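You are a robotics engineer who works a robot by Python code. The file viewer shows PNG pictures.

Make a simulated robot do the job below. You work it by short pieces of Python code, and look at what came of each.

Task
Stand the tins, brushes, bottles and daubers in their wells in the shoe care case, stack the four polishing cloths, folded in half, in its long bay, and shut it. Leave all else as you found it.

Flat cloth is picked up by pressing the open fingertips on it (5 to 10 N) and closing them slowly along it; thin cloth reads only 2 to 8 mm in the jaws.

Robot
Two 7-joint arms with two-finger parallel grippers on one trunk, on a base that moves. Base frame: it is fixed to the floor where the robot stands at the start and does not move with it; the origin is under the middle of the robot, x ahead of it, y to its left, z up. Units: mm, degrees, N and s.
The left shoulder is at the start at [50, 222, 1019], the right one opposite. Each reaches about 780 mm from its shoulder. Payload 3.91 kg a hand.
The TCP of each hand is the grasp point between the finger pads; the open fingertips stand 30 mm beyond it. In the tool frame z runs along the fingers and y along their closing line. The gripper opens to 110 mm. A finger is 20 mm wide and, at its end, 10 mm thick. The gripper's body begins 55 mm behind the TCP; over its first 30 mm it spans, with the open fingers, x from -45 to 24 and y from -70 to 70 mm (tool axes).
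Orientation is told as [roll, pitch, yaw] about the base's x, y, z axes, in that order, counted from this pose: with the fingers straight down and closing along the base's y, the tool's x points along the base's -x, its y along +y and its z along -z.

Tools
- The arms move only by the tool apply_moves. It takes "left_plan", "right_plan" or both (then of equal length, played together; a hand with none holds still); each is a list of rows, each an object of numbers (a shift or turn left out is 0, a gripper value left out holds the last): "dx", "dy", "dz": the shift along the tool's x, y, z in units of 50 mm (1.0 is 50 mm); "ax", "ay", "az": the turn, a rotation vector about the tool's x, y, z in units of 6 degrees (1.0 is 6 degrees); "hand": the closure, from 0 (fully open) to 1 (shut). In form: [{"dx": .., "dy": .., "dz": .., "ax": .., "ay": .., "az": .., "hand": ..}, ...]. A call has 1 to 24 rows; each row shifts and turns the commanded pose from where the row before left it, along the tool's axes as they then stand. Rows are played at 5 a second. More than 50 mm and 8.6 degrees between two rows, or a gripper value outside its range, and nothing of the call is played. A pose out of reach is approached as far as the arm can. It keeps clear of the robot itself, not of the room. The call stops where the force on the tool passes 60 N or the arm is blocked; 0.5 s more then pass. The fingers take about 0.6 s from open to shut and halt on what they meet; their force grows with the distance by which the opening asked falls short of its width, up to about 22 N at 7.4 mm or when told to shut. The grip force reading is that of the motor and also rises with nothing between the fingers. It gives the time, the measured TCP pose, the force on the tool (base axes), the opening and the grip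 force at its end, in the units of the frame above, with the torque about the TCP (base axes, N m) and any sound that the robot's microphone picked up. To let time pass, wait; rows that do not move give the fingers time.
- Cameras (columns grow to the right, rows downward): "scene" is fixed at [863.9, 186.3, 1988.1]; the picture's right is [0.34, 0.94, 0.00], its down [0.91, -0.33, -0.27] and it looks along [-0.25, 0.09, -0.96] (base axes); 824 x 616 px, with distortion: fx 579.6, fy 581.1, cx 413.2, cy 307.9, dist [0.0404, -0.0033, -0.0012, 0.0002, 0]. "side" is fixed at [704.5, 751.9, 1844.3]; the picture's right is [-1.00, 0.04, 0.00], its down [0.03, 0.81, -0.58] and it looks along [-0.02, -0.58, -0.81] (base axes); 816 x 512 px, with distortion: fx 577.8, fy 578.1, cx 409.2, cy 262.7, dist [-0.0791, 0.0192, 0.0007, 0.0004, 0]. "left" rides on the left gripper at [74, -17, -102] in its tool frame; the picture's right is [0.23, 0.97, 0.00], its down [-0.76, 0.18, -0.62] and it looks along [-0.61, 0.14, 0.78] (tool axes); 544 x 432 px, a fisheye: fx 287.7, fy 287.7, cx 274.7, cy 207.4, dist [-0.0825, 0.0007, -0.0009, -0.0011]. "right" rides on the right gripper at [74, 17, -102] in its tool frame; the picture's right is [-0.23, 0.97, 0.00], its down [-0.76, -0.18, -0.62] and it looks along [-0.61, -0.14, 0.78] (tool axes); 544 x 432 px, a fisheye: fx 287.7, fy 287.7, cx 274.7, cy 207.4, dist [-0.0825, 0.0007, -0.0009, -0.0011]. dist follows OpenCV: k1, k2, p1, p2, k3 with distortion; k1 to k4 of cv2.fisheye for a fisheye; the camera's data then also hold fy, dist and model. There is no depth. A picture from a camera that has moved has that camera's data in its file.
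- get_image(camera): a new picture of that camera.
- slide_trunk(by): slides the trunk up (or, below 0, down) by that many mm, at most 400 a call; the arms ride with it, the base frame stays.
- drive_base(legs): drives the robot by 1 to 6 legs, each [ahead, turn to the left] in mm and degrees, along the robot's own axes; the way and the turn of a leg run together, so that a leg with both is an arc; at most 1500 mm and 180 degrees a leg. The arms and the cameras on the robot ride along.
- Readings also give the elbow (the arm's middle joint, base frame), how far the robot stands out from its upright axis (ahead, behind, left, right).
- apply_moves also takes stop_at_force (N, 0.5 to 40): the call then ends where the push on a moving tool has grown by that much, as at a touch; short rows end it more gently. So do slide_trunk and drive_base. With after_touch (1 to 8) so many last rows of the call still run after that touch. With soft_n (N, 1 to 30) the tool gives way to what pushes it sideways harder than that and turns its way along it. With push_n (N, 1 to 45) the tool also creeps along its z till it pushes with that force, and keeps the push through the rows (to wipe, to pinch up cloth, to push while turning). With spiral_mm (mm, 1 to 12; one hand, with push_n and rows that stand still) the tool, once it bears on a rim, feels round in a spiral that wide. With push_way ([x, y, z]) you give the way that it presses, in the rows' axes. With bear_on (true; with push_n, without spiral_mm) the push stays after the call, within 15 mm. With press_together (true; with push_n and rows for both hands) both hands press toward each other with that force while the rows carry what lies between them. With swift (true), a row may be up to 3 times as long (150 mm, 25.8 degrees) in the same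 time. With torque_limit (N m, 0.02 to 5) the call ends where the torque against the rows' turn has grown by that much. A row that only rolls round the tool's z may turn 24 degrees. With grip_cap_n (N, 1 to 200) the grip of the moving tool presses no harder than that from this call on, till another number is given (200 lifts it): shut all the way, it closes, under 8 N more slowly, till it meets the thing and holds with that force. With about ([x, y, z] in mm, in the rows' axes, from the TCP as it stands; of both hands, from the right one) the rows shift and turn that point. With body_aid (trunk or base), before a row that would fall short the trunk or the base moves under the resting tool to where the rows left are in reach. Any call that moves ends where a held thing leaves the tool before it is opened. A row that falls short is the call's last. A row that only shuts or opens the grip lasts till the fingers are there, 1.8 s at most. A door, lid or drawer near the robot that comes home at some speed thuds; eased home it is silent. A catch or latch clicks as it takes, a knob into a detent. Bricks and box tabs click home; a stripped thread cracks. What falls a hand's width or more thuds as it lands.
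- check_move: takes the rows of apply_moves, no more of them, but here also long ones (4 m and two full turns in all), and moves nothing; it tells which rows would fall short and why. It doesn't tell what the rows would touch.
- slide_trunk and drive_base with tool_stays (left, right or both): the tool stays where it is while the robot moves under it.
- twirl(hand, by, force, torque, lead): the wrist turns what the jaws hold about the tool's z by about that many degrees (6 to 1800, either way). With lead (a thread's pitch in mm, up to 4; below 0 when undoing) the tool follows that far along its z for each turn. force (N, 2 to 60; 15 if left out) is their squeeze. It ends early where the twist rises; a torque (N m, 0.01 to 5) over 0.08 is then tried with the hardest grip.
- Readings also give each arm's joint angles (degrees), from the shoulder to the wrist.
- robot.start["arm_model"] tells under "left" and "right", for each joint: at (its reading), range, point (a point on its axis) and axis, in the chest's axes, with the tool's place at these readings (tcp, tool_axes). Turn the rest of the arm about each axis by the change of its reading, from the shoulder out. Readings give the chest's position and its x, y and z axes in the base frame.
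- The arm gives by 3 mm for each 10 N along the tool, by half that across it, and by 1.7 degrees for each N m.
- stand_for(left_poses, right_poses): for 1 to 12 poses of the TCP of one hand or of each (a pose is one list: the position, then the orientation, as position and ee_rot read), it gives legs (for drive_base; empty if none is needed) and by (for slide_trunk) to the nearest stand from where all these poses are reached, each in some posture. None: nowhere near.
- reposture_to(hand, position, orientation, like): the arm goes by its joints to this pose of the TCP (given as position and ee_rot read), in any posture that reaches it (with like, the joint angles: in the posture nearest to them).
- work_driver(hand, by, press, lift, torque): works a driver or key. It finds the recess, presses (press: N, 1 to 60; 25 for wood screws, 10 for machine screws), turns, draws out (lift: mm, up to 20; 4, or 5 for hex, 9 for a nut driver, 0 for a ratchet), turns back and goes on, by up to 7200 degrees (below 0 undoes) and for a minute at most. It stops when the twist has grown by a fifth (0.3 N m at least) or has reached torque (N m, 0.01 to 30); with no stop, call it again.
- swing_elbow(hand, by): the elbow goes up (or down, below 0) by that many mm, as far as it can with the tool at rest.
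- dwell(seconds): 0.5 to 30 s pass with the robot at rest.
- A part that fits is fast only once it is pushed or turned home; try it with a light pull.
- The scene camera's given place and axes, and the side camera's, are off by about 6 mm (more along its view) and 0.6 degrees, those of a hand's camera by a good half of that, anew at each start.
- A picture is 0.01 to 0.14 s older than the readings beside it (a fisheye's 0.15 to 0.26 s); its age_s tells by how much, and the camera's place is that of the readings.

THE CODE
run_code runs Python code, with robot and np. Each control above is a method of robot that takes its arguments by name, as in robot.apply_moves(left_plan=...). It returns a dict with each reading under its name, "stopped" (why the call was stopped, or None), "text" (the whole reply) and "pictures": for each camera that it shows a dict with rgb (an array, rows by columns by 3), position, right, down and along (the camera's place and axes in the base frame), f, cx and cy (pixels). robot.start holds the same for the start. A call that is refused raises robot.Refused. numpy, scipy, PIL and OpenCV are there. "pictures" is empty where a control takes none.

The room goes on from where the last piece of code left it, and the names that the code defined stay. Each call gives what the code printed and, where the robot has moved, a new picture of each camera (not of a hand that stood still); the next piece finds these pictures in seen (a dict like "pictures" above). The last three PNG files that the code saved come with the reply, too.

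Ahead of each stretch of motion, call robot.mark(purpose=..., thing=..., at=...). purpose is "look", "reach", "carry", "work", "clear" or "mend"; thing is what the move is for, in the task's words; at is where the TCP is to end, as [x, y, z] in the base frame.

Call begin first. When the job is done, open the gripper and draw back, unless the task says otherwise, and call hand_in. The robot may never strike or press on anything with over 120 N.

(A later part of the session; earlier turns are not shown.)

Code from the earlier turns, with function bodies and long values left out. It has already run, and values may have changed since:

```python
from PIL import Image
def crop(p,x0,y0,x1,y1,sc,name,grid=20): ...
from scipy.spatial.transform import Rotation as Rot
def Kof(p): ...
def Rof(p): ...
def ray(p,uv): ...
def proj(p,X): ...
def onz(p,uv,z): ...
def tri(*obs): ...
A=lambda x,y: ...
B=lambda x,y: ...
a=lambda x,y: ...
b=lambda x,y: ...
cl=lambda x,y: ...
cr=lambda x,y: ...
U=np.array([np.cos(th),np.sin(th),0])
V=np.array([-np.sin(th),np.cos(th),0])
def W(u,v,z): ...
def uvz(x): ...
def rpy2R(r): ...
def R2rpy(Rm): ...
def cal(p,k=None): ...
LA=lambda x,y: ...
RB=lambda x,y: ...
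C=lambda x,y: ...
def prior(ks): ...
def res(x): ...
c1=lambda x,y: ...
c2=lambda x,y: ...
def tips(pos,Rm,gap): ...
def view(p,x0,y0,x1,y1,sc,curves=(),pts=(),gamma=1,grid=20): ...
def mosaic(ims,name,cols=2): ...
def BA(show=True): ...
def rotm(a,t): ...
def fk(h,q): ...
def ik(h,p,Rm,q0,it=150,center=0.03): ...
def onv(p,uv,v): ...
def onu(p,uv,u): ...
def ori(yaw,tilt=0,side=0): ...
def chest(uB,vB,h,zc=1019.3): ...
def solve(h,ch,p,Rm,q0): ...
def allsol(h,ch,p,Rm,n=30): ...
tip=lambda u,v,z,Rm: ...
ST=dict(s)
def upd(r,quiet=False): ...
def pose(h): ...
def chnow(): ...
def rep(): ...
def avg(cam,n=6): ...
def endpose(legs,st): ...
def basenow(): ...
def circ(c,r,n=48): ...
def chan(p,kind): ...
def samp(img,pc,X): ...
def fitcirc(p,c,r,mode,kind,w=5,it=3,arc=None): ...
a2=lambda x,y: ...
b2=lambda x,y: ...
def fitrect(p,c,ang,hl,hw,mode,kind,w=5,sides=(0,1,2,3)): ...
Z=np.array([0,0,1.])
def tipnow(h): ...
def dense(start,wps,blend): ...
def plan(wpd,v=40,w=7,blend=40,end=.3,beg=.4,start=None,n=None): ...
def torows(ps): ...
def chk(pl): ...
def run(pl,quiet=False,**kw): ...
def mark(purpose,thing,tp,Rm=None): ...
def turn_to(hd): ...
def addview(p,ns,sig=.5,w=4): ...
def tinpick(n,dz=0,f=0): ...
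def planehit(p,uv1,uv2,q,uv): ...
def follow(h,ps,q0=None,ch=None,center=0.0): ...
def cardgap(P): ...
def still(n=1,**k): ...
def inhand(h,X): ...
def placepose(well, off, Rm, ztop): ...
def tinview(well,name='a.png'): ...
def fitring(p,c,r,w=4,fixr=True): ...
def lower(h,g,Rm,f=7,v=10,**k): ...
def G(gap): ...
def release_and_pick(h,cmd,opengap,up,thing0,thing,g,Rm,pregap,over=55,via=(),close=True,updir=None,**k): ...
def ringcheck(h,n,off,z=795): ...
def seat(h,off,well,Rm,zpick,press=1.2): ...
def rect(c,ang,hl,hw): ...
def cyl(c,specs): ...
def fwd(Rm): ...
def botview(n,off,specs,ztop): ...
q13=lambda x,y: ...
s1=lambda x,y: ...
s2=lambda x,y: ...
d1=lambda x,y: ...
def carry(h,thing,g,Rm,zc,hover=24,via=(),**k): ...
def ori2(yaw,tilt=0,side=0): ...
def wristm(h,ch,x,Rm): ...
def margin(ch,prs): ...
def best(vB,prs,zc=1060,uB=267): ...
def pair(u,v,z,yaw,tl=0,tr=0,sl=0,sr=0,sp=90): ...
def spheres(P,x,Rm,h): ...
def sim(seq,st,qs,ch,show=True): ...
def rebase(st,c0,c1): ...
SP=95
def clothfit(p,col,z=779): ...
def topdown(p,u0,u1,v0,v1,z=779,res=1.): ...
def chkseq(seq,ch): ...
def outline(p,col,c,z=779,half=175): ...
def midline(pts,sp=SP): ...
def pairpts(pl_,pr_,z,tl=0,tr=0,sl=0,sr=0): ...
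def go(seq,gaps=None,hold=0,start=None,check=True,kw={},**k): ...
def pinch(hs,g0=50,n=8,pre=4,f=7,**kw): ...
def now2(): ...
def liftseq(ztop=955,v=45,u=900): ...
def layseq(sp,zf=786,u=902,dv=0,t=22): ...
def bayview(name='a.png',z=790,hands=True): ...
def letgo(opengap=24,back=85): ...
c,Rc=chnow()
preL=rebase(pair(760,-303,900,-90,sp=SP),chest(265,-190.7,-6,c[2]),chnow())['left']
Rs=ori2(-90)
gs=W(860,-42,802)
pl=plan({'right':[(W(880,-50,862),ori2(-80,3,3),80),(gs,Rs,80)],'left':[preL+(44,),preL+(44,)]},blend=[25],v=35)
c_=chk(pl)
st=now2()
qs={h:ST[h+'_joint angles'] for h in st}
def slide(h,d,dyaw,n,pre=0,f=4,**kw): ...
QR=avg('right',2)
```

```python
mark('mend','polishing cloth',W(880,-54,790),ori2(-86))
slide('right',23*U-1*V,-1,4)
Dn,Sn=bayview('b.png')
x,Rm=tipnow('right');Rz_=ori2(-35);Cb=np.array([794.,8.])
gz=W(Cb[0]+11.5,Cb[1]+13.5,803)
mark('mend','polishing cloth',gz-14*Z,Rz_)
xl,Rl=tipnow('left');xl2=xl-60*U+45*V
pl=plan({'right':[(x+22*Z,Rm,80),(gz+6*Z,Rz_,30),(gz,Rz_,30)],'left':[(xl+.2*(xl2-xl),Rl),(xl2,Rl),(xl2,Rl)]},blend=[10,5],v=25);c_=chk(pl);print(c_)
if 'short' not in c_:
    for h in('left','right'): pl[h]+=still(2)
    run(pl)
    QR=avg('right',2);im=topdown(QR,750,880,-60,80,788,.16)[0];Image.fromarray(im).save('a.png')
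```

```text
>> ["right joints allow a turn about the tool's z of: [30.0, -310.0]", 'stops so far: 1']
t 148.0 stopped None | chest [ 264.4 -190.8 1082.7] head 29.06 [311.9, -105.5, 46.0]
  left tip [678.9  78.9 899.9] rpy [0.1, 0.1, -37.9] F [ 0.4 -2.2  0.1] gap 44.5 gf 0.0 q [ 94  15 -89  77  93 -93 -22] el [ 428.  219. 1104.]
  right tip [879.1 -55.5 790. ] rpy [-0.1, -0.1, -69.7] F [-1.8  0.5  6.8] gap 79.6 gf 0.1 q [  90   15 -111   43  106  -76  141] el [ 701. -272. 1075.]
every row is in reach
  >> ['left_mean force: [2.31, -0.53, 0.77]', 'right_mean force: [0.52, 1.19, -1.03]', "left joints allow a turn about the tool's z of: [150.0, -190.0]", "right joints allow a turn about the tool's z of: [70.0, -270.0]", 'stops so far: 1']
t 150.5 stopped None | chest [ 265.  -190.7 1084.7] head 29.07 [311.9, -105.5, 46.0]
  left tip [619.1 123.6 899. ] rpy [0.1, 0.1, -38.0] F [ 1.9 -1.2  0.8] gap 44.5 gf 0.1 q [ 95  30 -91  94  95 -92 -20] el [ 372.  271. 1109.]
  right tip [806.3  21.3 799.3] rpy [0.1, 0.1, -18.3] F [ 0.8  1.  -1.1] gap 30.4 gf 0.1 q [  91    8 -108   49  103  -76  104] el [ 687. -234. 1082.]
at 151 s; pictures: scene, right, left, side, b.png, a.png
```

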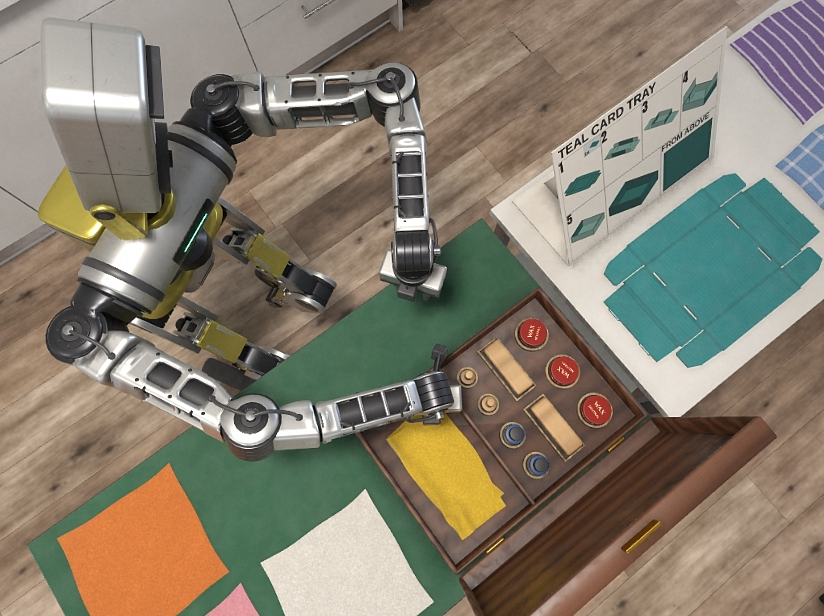

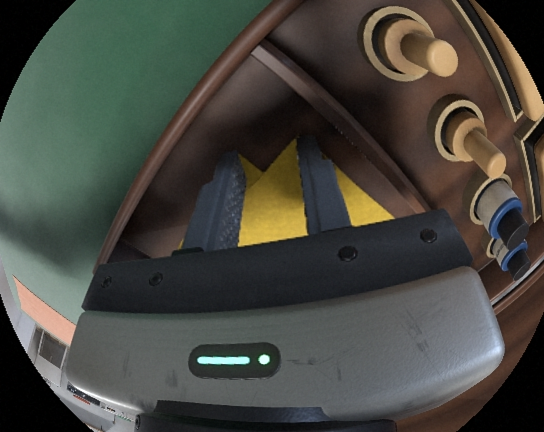

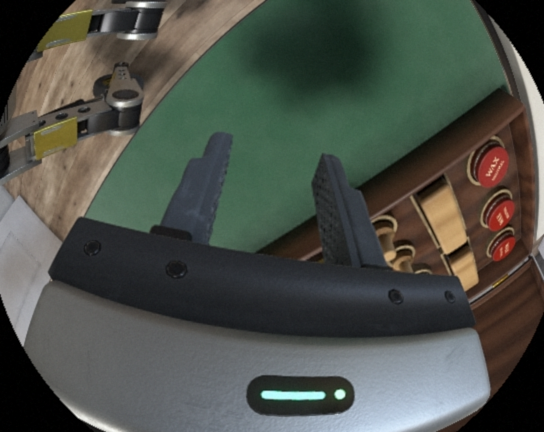

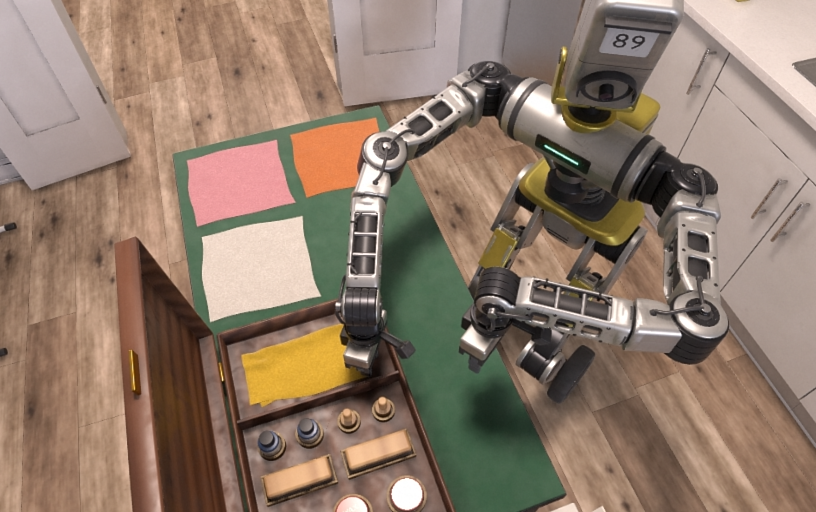

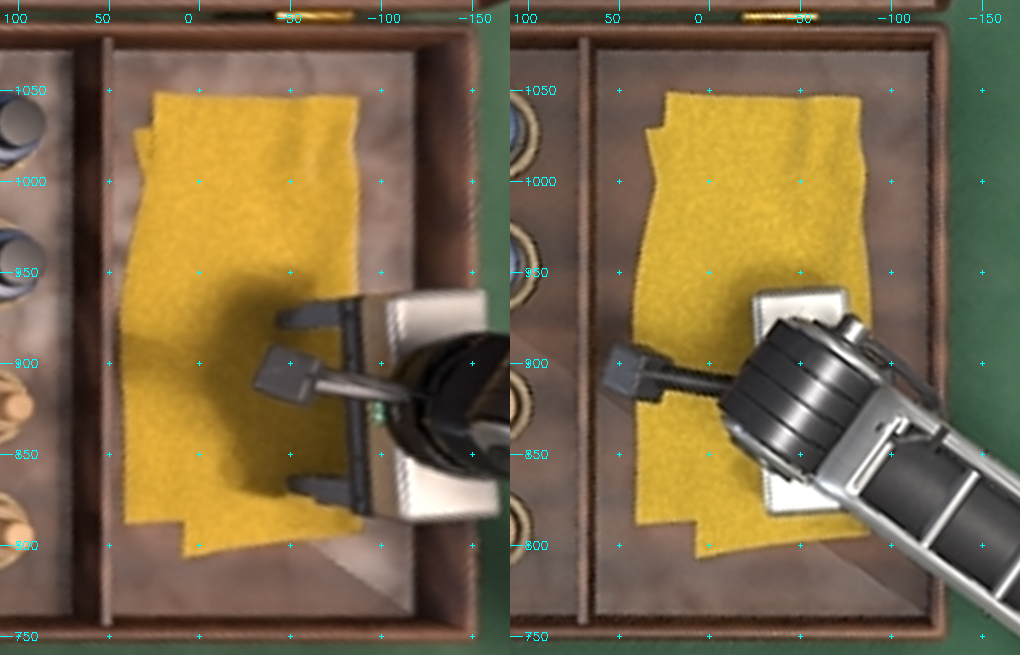

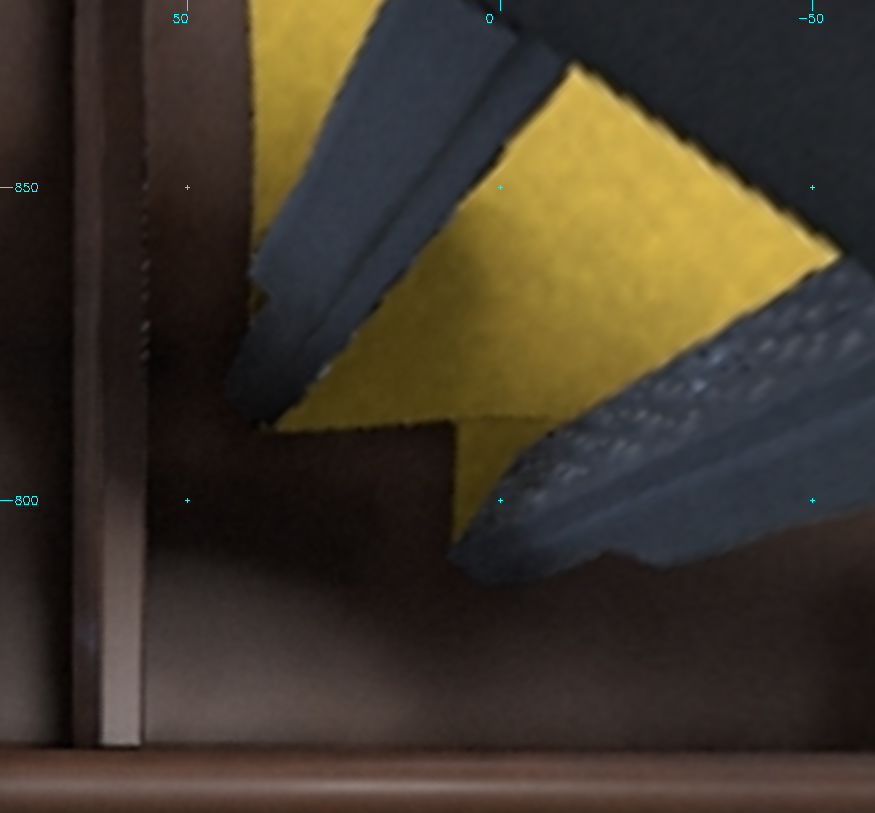

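```python
x,Rm=tipnow('right');ps=[(x,Rm),(x-2*U-5*Z,Rm),(x-2*U-8*Z,Rm)]
rows=torows(ps)+still(2);n=4
for i in range(n): rows.append(dict(dy=9.2/n/50,hand=G(30.4-18.2*(i+1)/n)))
rows+=still(2)
run({'right':rows},push_n=4)
QR=avg('right',2);Image.fromarray(topdown(QR,750,880,-60,80,788,.16)[0]).save('a.png');Dn,Sn=bayview('b.png')
```

```text
>> ['left_mean force: [1.94, -0.06, 0.85]', 'right_mean force: [-0.19, -1.36, 3.57]', "right joints allow a turn about the tool's z of: [70.0, -270.0]", 'stops so far: 1']
t 152.7 stopped None | chest [ 264.5 -191.  1084.8] head 29.07 [311.9, -105.5, 46.0]
  left tip [619.1 124.  899.6] rpy [0.1, 0.1, -37.9] F [ 2.  -0.7  1. ] gap 44.5 gf 0.2 q [ 95  30 -91  93  95 -92 -20] el [ 372.  271. 1109.]
  right tip [809.6  28.  789.5] rpy [0.2, -0.2, -18.2] F [-0.5 -1.3  3.7] gap 11.7 gf 0.6 q [  89    5 -108   44  102  -76  102] el [ 681. -223. 1072.]
at 153 s; pictures: scene, right, side, a.png, b.png
```

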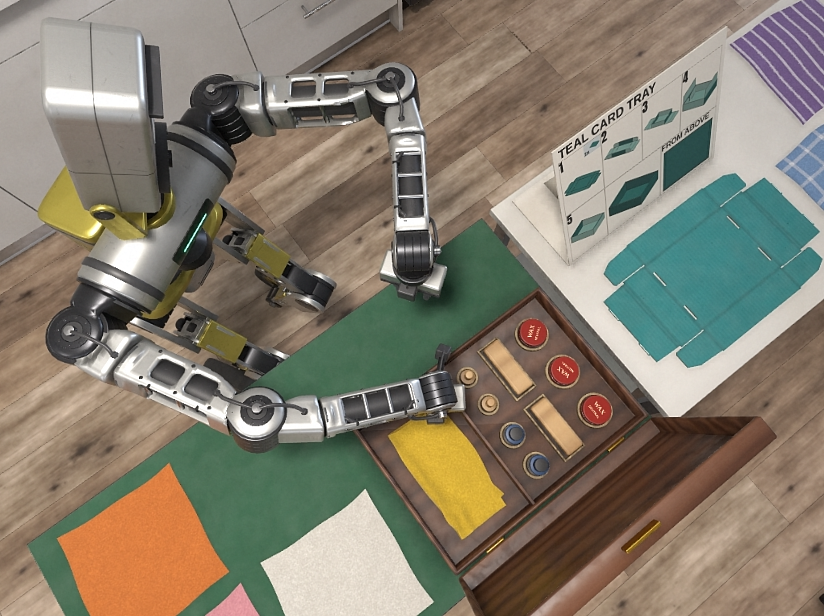

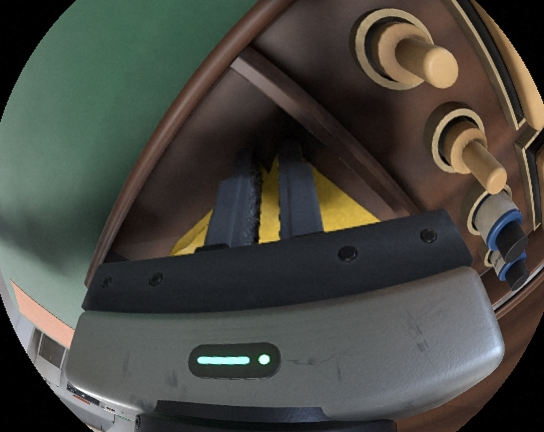

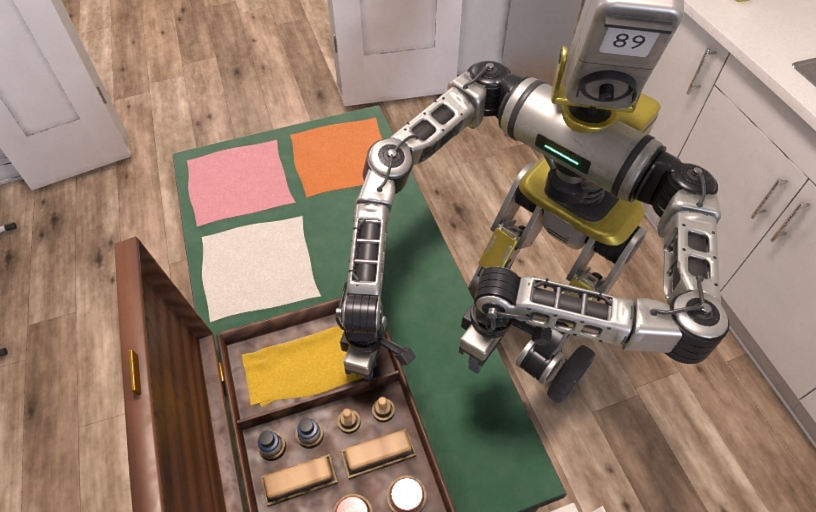

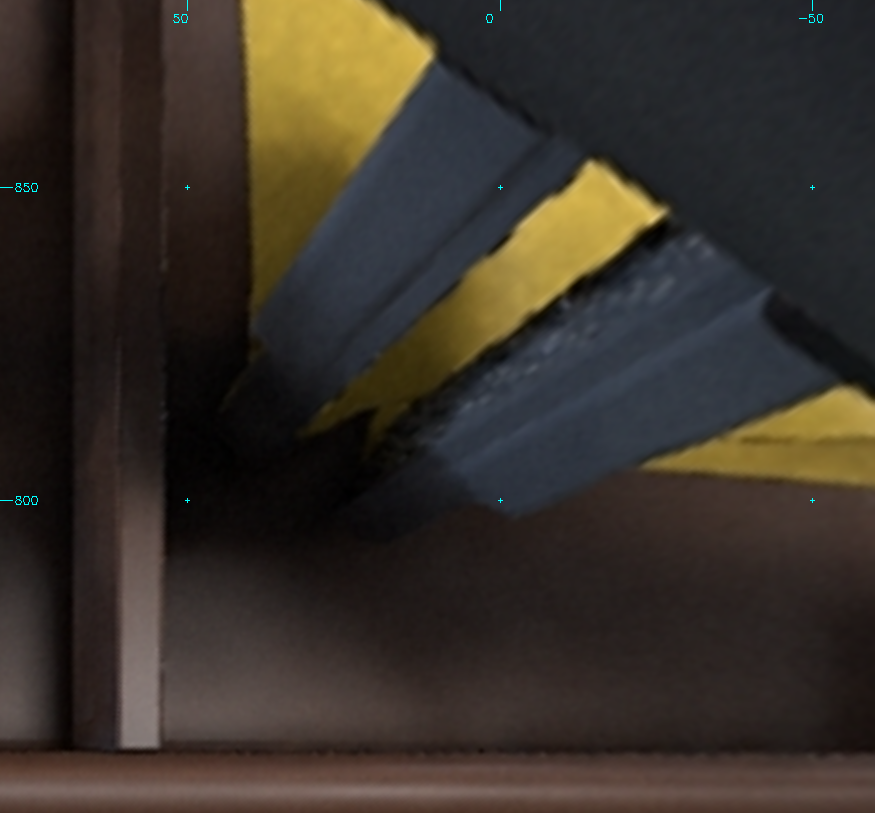

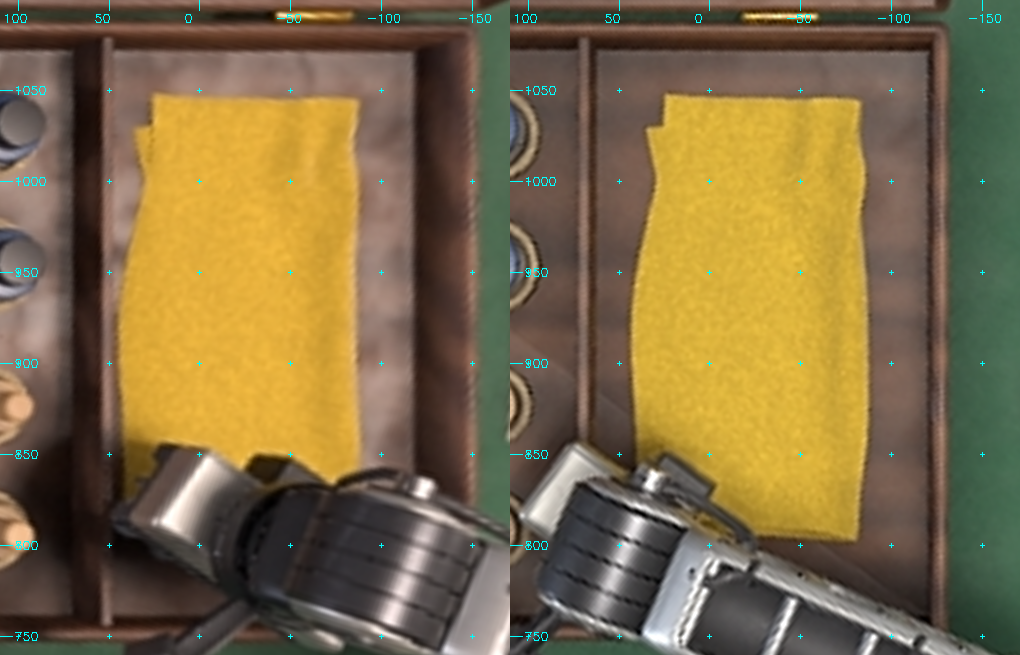

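```python
x,Rm=tipnow('right');Rw=ori2(-2);gw=W(877,-302,787)
mark('clear','polishing cloth',x+70*Z,Rm)
pl=plan({'right':[(x+74*Z,Rm,12),(gw+70*Z+30*V,Rw,100),(gw,Rw,100)]},blend=[30,45],v=38);c_=chk(pl);print(c_)
if 'short' not in c_:
    mark('reach','polishing cloth',gw-6*Z,Rw);run(pl)
Dn,Sn=bayview('b.png')
```

```text
every row is in reach
  >> ["right joints allow a turn about the tool's z of: [120.0, -220.0]", 'stops so far: 1']
t 155.9 stopped None | chest [ 265.  -190.7 1084.1] head 29.07 [311.9, -105.5, 46.0]
  left tip [619.5 124.3 899.3] rpy [0.1, 0.1, -37.9] F [ 0.4 -0.3  0.6] gap 44.5 gf 0.0 q [ 95  30 -91  93  95 -92 -20] el [ 372.  271. 1109.]
  right tip [ 877.  -301.7  783. ] rpy [0.1, 0.3, 15.2] F [ 1.7  0.2 -1.8] gap 99.5 gf 0.0 q [  94   60 -112   81   96  -72   51] el [ 683. -496. 1088.]
at 156 s; pictures: scene, right, side, b.png
```

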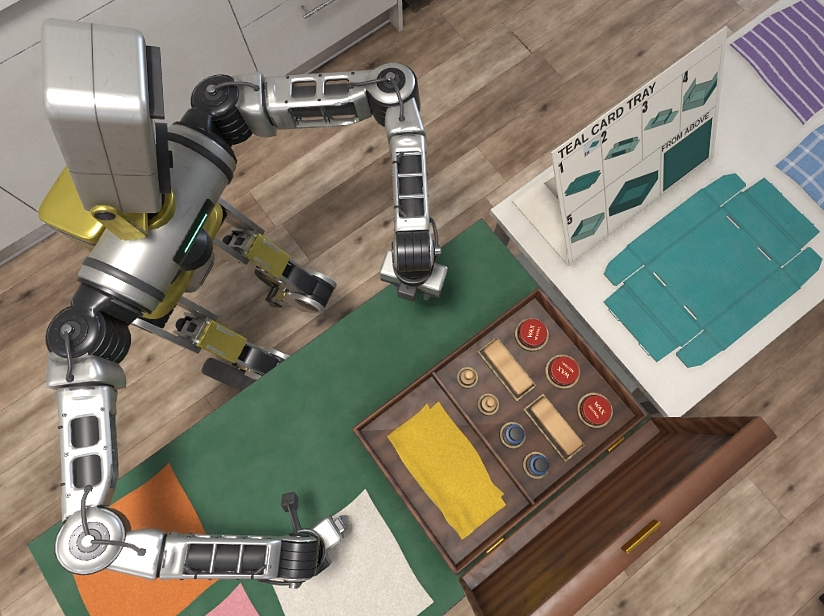

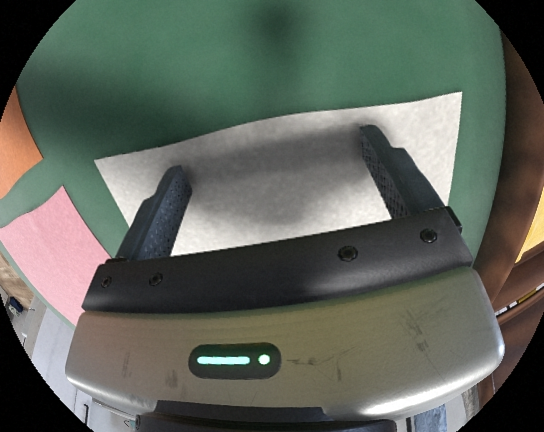

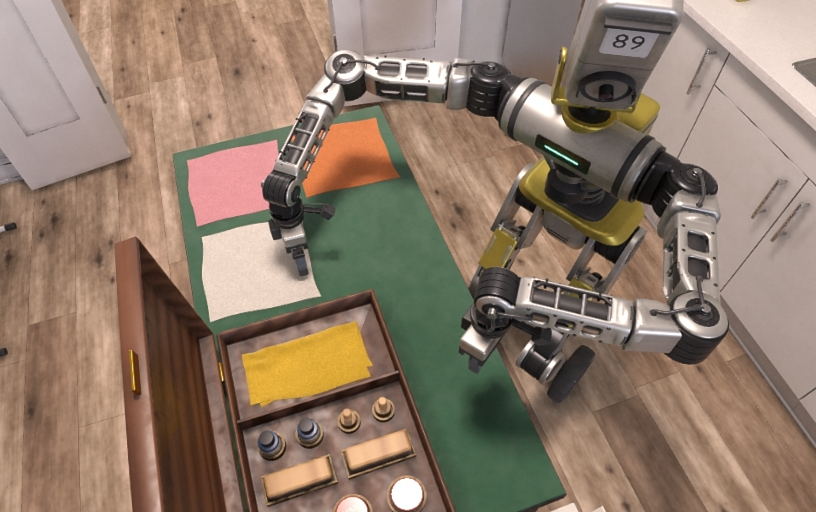

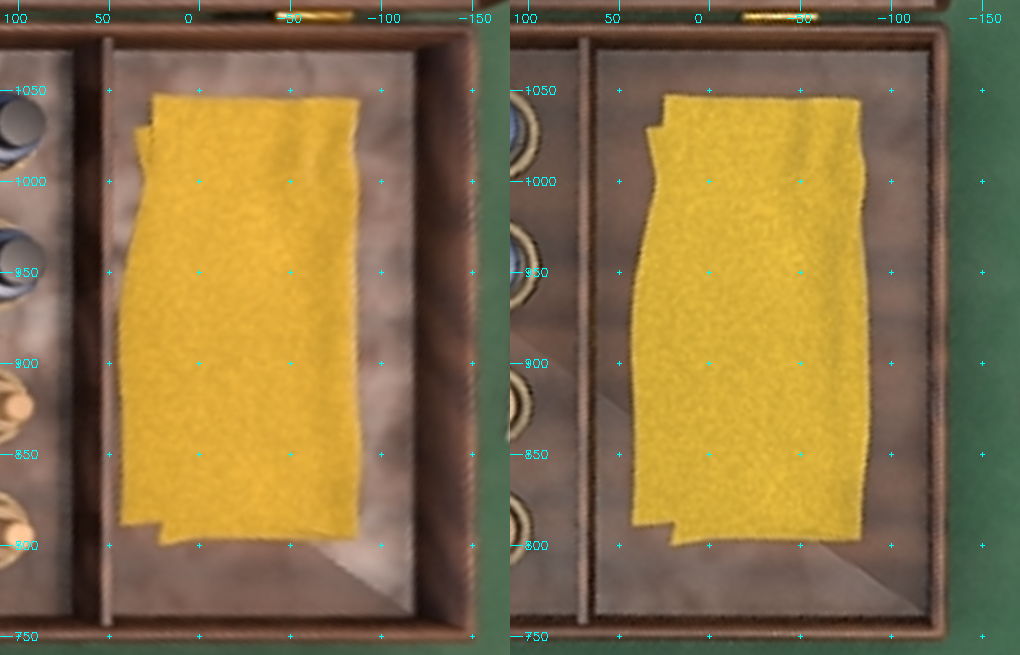

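```python
def drag(h,d,dyaw,n,pre=2,f=4):
    x,Rm=tipnow(h);tt=np.linspace(0,1,n+1);tt=.5*tt+.5*(1-np.cos(np.pi*tt))/2
    ps=[(x+d*t,Rot.from_euler('z',dyaw*t,degrees=True).as_matrix()@Rm) for t in tt]
    pl={h:still(pre)+torows(ps)};c_=chk(pl)
    if 'short' in c_: print(c_);return
    return run(pl,push_n=f)
mark('work','polishing cloth',W(692,-305,781),Rw)
drag('right',-185*U-3*V,2,11)
Dn=avg('side',2);Image.fromarray(topdown(Dn,540,1140,-760,-100,780,.7)[0]).save('a.png')
```

```text
>> ["right joints allow a turn about the tool's z of: [90.0, -250.0]", 'stops so far: 1']
t 159.0 stopped None | chest [ 264.9 -190.6 1084.1] head 29.07 [311.9, -105.5, 46.0]
  left tip [619.4 124.3 899.3] rpy [0.1, 0.1, -37.9] F [ 0.5 -0.3  0.8] gap 44.5 gf 0.0 q [ 95  30 -91  93  95 -92 -20] el [ 372.  271. 1109.]
  right tip [ 693.6 -302.9  781.7] rpy [0.1, 0.1, 17.0] F [6.4 0.2 4.9] gap 99.5 gf 0.0 q [  93   78 -112  128   79  -75   80] el [ 627. -572. 1081.]
at 159 s; pictures: scene, right, side, a.png
```

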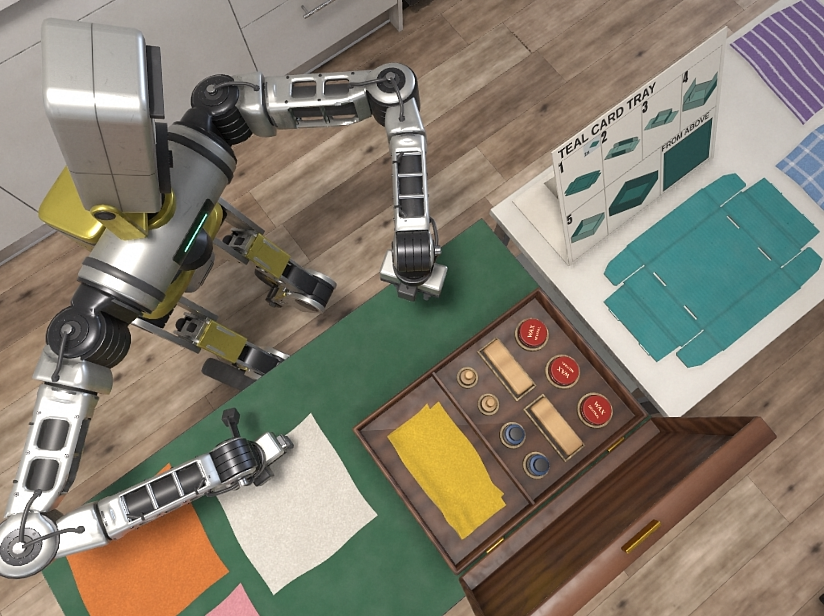

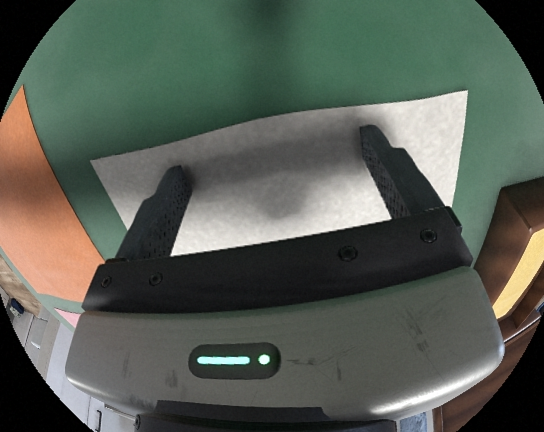

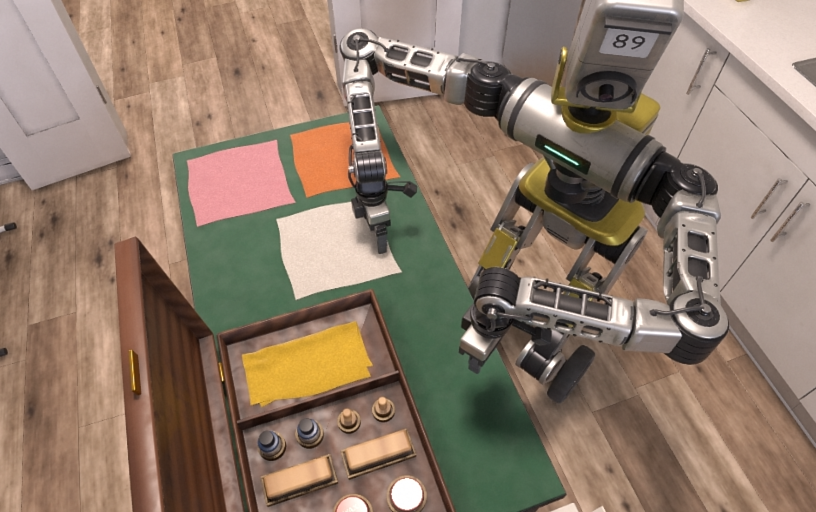

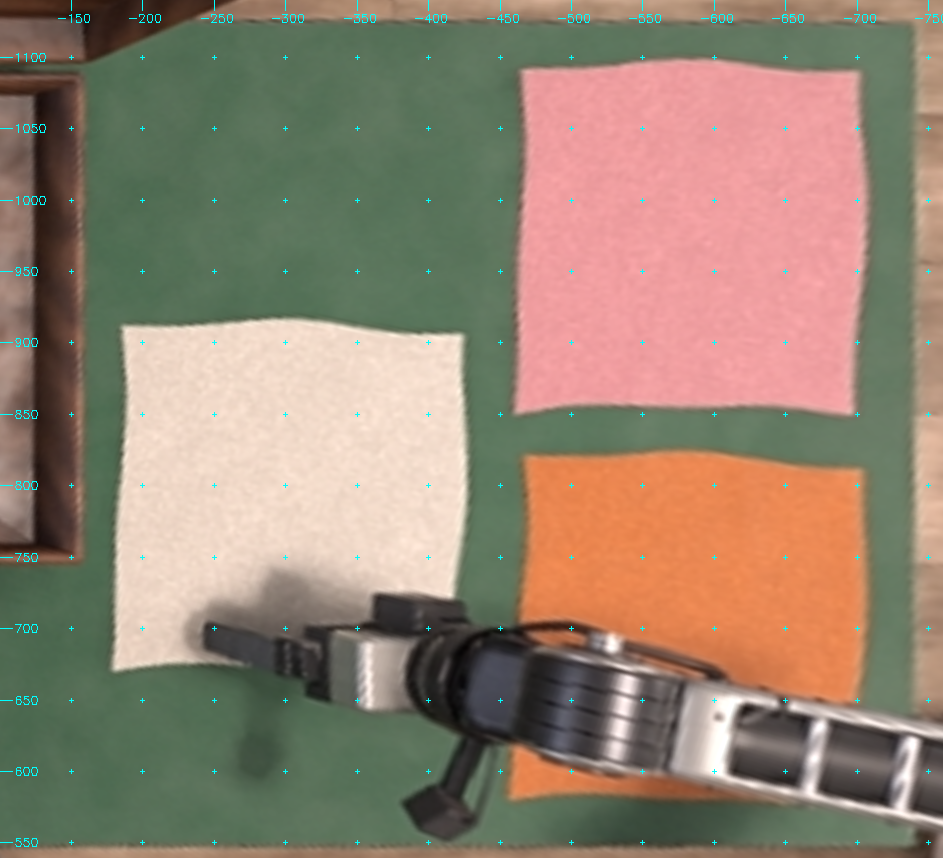

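```python
TT=27
def pairc(u,v,z,yaw,sl=0,sr=0,sp=SP,t=TT):
    pr=pair(u,v,z,yaw,t,t,sl,sr,sp);return {h:(x-10*Rm[:,0],Rm) for h,(x,Rm) in pr.items()}
def corner(h):
    x,Rm=tipnow(h);return uvz(x+10*Rm[:,0])
HP=-2.
x,Rm=tipnow('right');c,Rc=chnow()
pre=rebase(pairc(791,-305,872,-91.7),chest(265,-190.7,HP,c[2]),chnow());print({h:uvz(pre[h][0]) for h in pre})
xl,Rl=tipnow('left')
mark('reach','polishing cloth',W(788,-409,786),ori2(-91.7,TT))
seq=[{'right':(x+75*Z,Rm),'left':(xl,Rl)},pre]
st=now2();qs={h:ST[h+'_joint angles'] for h in st};st,qs=sim(seq,st,qs,chnow())
chP=chest(265,-190.7,HP,c[2]);st,qs=sim([pairc(791,-305,781,-91.7)],rebase(st,chnow(),chP),qs,chP)
chB=chest(265,-190.7,29,c[2])
st,qs=sim([pairc(912,42,940,0,10,32),pairc(912,42,880,0,10,32),pairc(912,-42,800,0,15,25)],rebase(st,chP,chB),qs,chB)
r=go(seq,gaps=[100,72],blend=45)
if r and not r['stopped']: turn_to(HP)
```

```text
{'left': array([732.2,  58. , 876.6]), 'right': array([ 825.4, -107.6,  876.6])}
r [ 694. -303.  857.] [ 102   80 -105  130   90  -87   78] e0 el[ 617. -581. 1094.] l [619. 124. 899.] [ 95  30 -91  93  95 -92 -20] e0 el[ 371.  271. 1109.] gap 316
l [732.  58. 877.] [ 84  20 -82  72 100 -73 -40] e0 el[ 410.  238. 1056.] r [ 825. -108.  877.] [  99   20 -107   73   85 -100  140] e0 el[ 705. -296. 1121.] gap 47
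l [ 794. -219.  786.] [ 75  18 -85  68  96 -65 -45] e0 el[ 605.   95. 1012.] r [ 788. -409.  786.] [  89   18 -110   69   80  -92  142] e0 el[ 593. -498. 1074.] gap 47
l [826.  41. 944.] [ 97  -2 -91  60  74 -75  33] e0 el[ 473.  145. 1122.] r [1016.   40.  944.] [ 92  10 -88  23  92 -52  50] e0 el[ 691. -244. 1096.] gap 30
l [826.  41. 884.] [ 92  -2 -95  61  70 -70  36] e0 el[ 474.  148. 1092.] r [1016.   40.  884.] [ 86  10 -88  23  91 -46  49] e0 el[ 690. -243. 1066.] gap 47
l [826. -43. 804.] [  84  -17 -102   51   62  -68   45] e0 el[ 495.   69. 1051.] r [1016.  -44.  804.] [ 81  24 -95  42  85 -43  56] e0 el[ 708. -319. 1040.] gap 47
  >> ["left joints allow a turn about the tool's z of: [130.0, -240.0]", "right joints allow a turn about the tool's z of: [30.0, -310.0]", 'stops so far: 1']
t 162.1 stopped None | chest [ 265.  -190.8 1085.1] head 29.07 [311.9, -105.5, 46.0]
  left tip [732.7  57.3 877. ] rpy [-0.1, -27.5, -43.4] F [0.3 0.4 0.3] gap 71.8 gf 0.0 q [ 83  20 -80  72  99 -73 -40] el [ 410.  237. 1052.]
  right tip [ 824.  -108.7  873.9] rpy [-0.4, -26.9, -43.3] F [-0.8 -1.4 -2.6] gap 71.8 gf 0.1 q [  98   20 -106   73   84 -101  140] el [ 707. -298. 1118.]
t 164.0 stopped None | chest [ 265.1 -190.4 1085. ] head -2.21 [312.0, -108.3, 14.7]
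  left tip [ 793.5 -221.1  876.8] rpy [-0.1, -27.4, -74.6] F [ 1.1 -0.4 -0.2] gap 71.8 gf 0.1 q [ 83  20 -80  72  98 -73 -40] el [ 611.  101. 1052.]
  right tip [ 785.2 -410.3  873.5] rpy [-0.4, -26.9, -75.1] F [-2.1 -0.3 -2. ] gap 71.8 gf 0.0 q [  98   20 -106   73   84 -101  140] el [ 587. -511. 1117.]
at 164 s; pictures: scene, right, left, side
```

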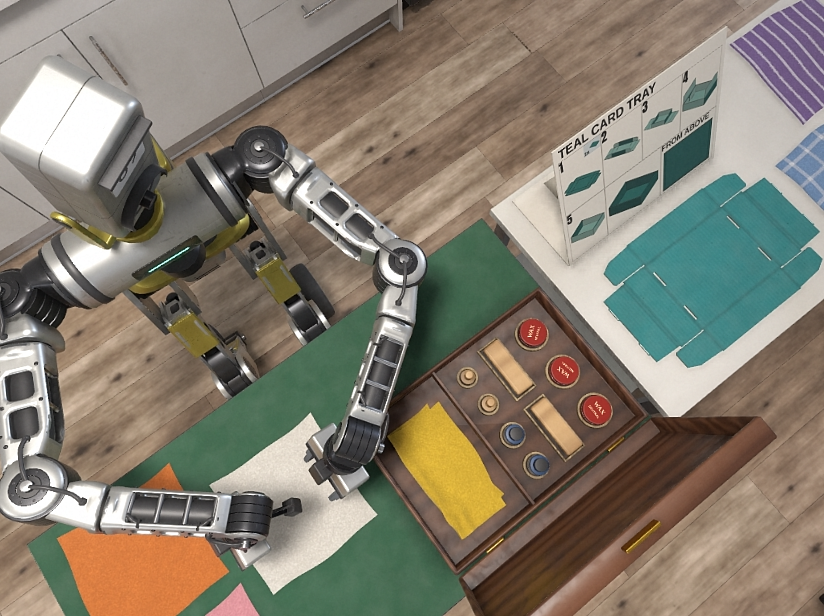

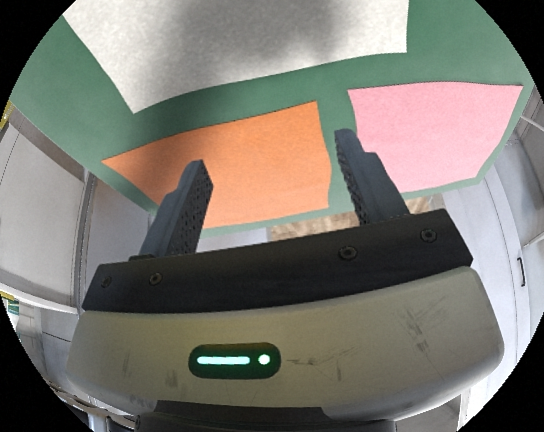

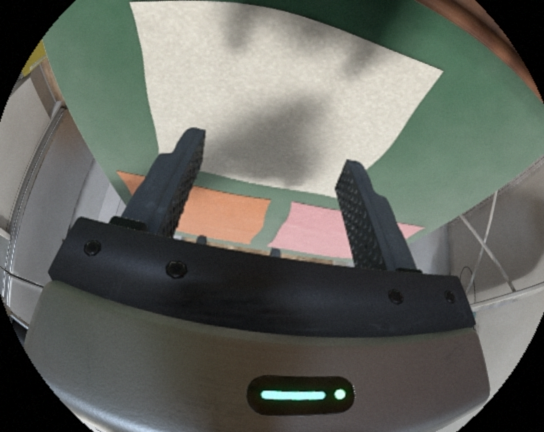

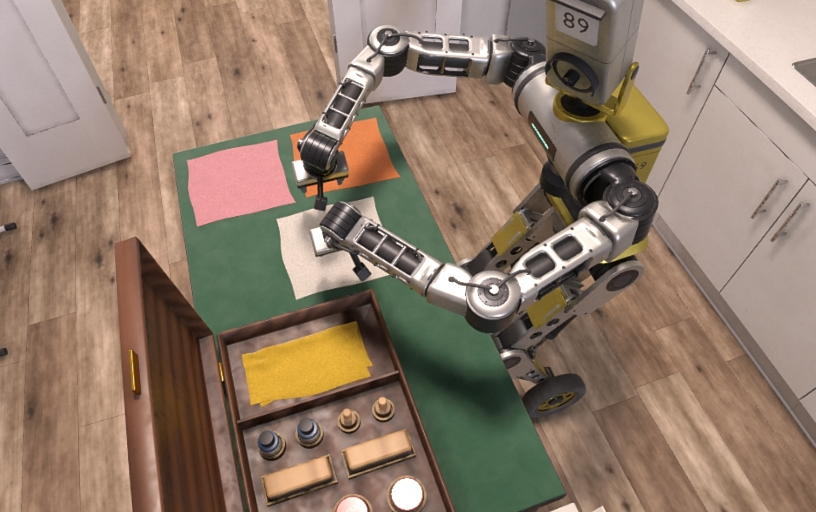

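```python
def corners(p,col,c,z=780,half=170):
    pts,im=outline(p,col,c,z,half);out=[]
    for su,sv in((1,1),(-1,1),(1,-1),(-1,-1)):
        sc=su*pts[:,0]+sv*pts[:,1];out.append(pts[sc>sc.max()-2].mean(0))
    return np.array(out)
Dn,Sn=avg('side',3),avg('scene',3)
print(corners(Dn,'white',(790,-305)).tolist());print(corners(Sn,'white',(790,-305)).tolist())
mosaic([topdown(Dn,620,960,-475,-135,780,.6)[0],topdown(Sn,620,960,-475,-135,780,.6)[0]],'a.png')
def pinchpose(cs,z,bias=3):
    ml,mr=(cs[0]+cs[1])/2,(cs[2]+cs[3])/2;c=(ml+mr)/2;yaw=np.degrees(np.arctan2(mr[1]-ml[1],mr[0]-ml[0]));print('mid',c,yaw)
    return pairc(c[0]+bias,c[1]-1,z,yaw)
cs=corners(Dn,'white',(790,-305))
if np.all(np.abs(cs-np.array([[912,-186],[671,-180],[906,-424],[664,-418]]))<8):
    PW=pinchpose(cs,785.5);go([PW],hold=1,v=30);print(corner('left'),corner('right'))
```

```text
[[909.6666666666666, -187.33333333333334], [768.8, -191.8], [904.25, -422.0], [810.3571428571429, -420.64285714285717]]
[[909.6666666666666, -187.33333333333334], [670.3333333333334, -180.33333333333334], [904.6666666666666, -423.6666666666667], [666.3333333333334, -414.6666666666667]]
at 164 s; pictures: a.png
```

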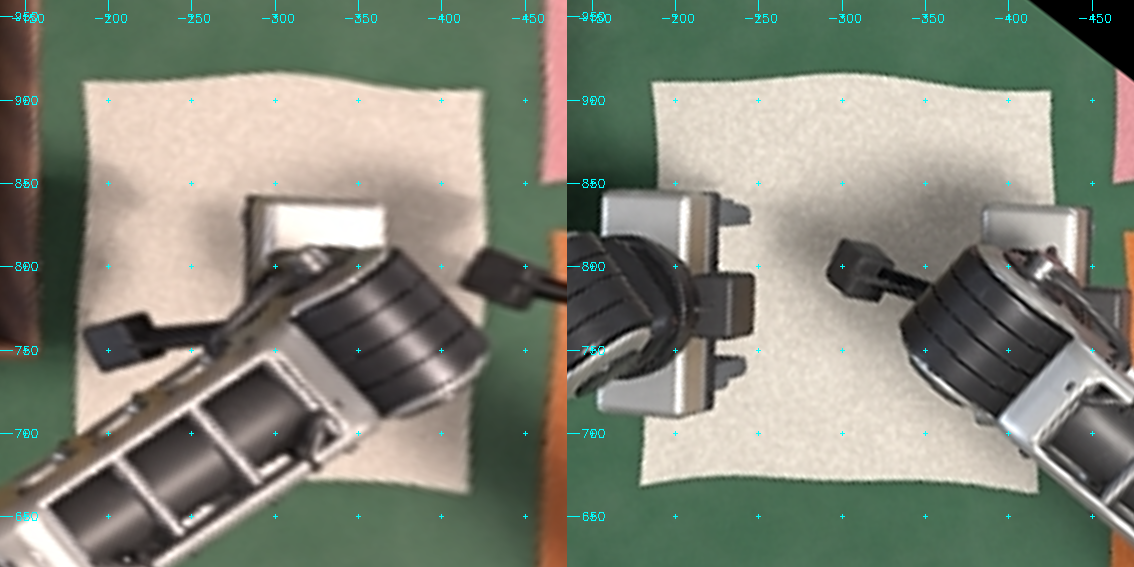

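```python
cs=corners(Sn,'white',(790,-305));PW=pinchpose(cs,785.5,4)
r=go([PW],hold=0,v=30);print(corner('left'),corner('right'))
PWAY=[float(np.sin(np.radians(TT))),0.,float(np.cos(np.radians(TT)))]
def halves(name='a.png',c=(790,-305)):
    QL,QR,Sn=avg('left',1),avg('right',1),avg('scene',1)
    mosaic([topdown(p,c[0]-150,c[0]+150,c[1]-150,c[1]+150,781,.65)[0] for p in(QL,QR,Sn)],name,3);print(corner('left'),corner('right'))
if r and not r['stopped']:
    mark('work','polishing cloth',PW['right'][0]-4*Z,PW['right'][1])
    r=pinch(('left','right'),g0=72,n=8,pre=4,push_way=PWAY);halves()
```

```text
mid [ 787.8 -301.5] -91.0954656796195
  >> ["left joints allow a turn about the tool's z of: [120.0, -220.0]", "right joints allow a turn about the tool's z of: [30.0, -310.0]", 'stops so far: 1']
t 165.4 stopped None | chest [ 265.  -190.6 1085.1] head -2.23 [312.0, -108.4, 14.7]
  left tip [ 792.7 -216.8  789.7] rpy [0.2, -27.0, -74.3] F [-0.1  0.1  1.8] gap 71.8 gf 0.0 q [ 74  19 -82  70  93 -66 -43] el [ 603.   98. 1007.]
  right tip [ 789.5 -406.4  789.9] rpy [0.0, -27.1, -74.3] F [ 0.4  0.2 -2.9] gap 71.8 gf 0.1 q [  88   18 -108   68   78  -94  142] el [ 593. -497. 1070.]
[ 792.9 -207.9  785.1] [ 789.7 -397.5  785.3]
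  >> ['left_mean force: [-0.13, -0.28, 6.33]', 'right_mean force: [-1.62, 0.69, 6.68]', "left joints allow a turn about the tool's z of: [120.0, -220.0]", "right joints allow a turn about the tool's z of: [30.0, -310.0]", 'stops so far: 1']
t 174.9 stopped None | chest [ 263.7 -190.4 1085.1] head -2.23 [312.0, -108.4, 14.7]
  left tip [ 793.3 -217.3  785.5] rpy [0.1, -27.2, -74.1] F [-1.2  0.8  8.9] gap 3.1 gf 22.6 q [ 73  19 -82  69  93 -66 -44] el [ 602.   96. 1004.]
  right tip [ 790.  -405.4  785.6] rpy [0.3, -27.0, -74.1] F [0.  0.8 5.2] gap 2.7 gf 9.4 q [  87   17 -107   68   77  -93  141] el [ 593. -497. 1066.]
[ 793.5 -208.4  780.9] [ 790.1 -396.5  781. ]
at 175 s; pictures: scene, right, left, side, a.png
```

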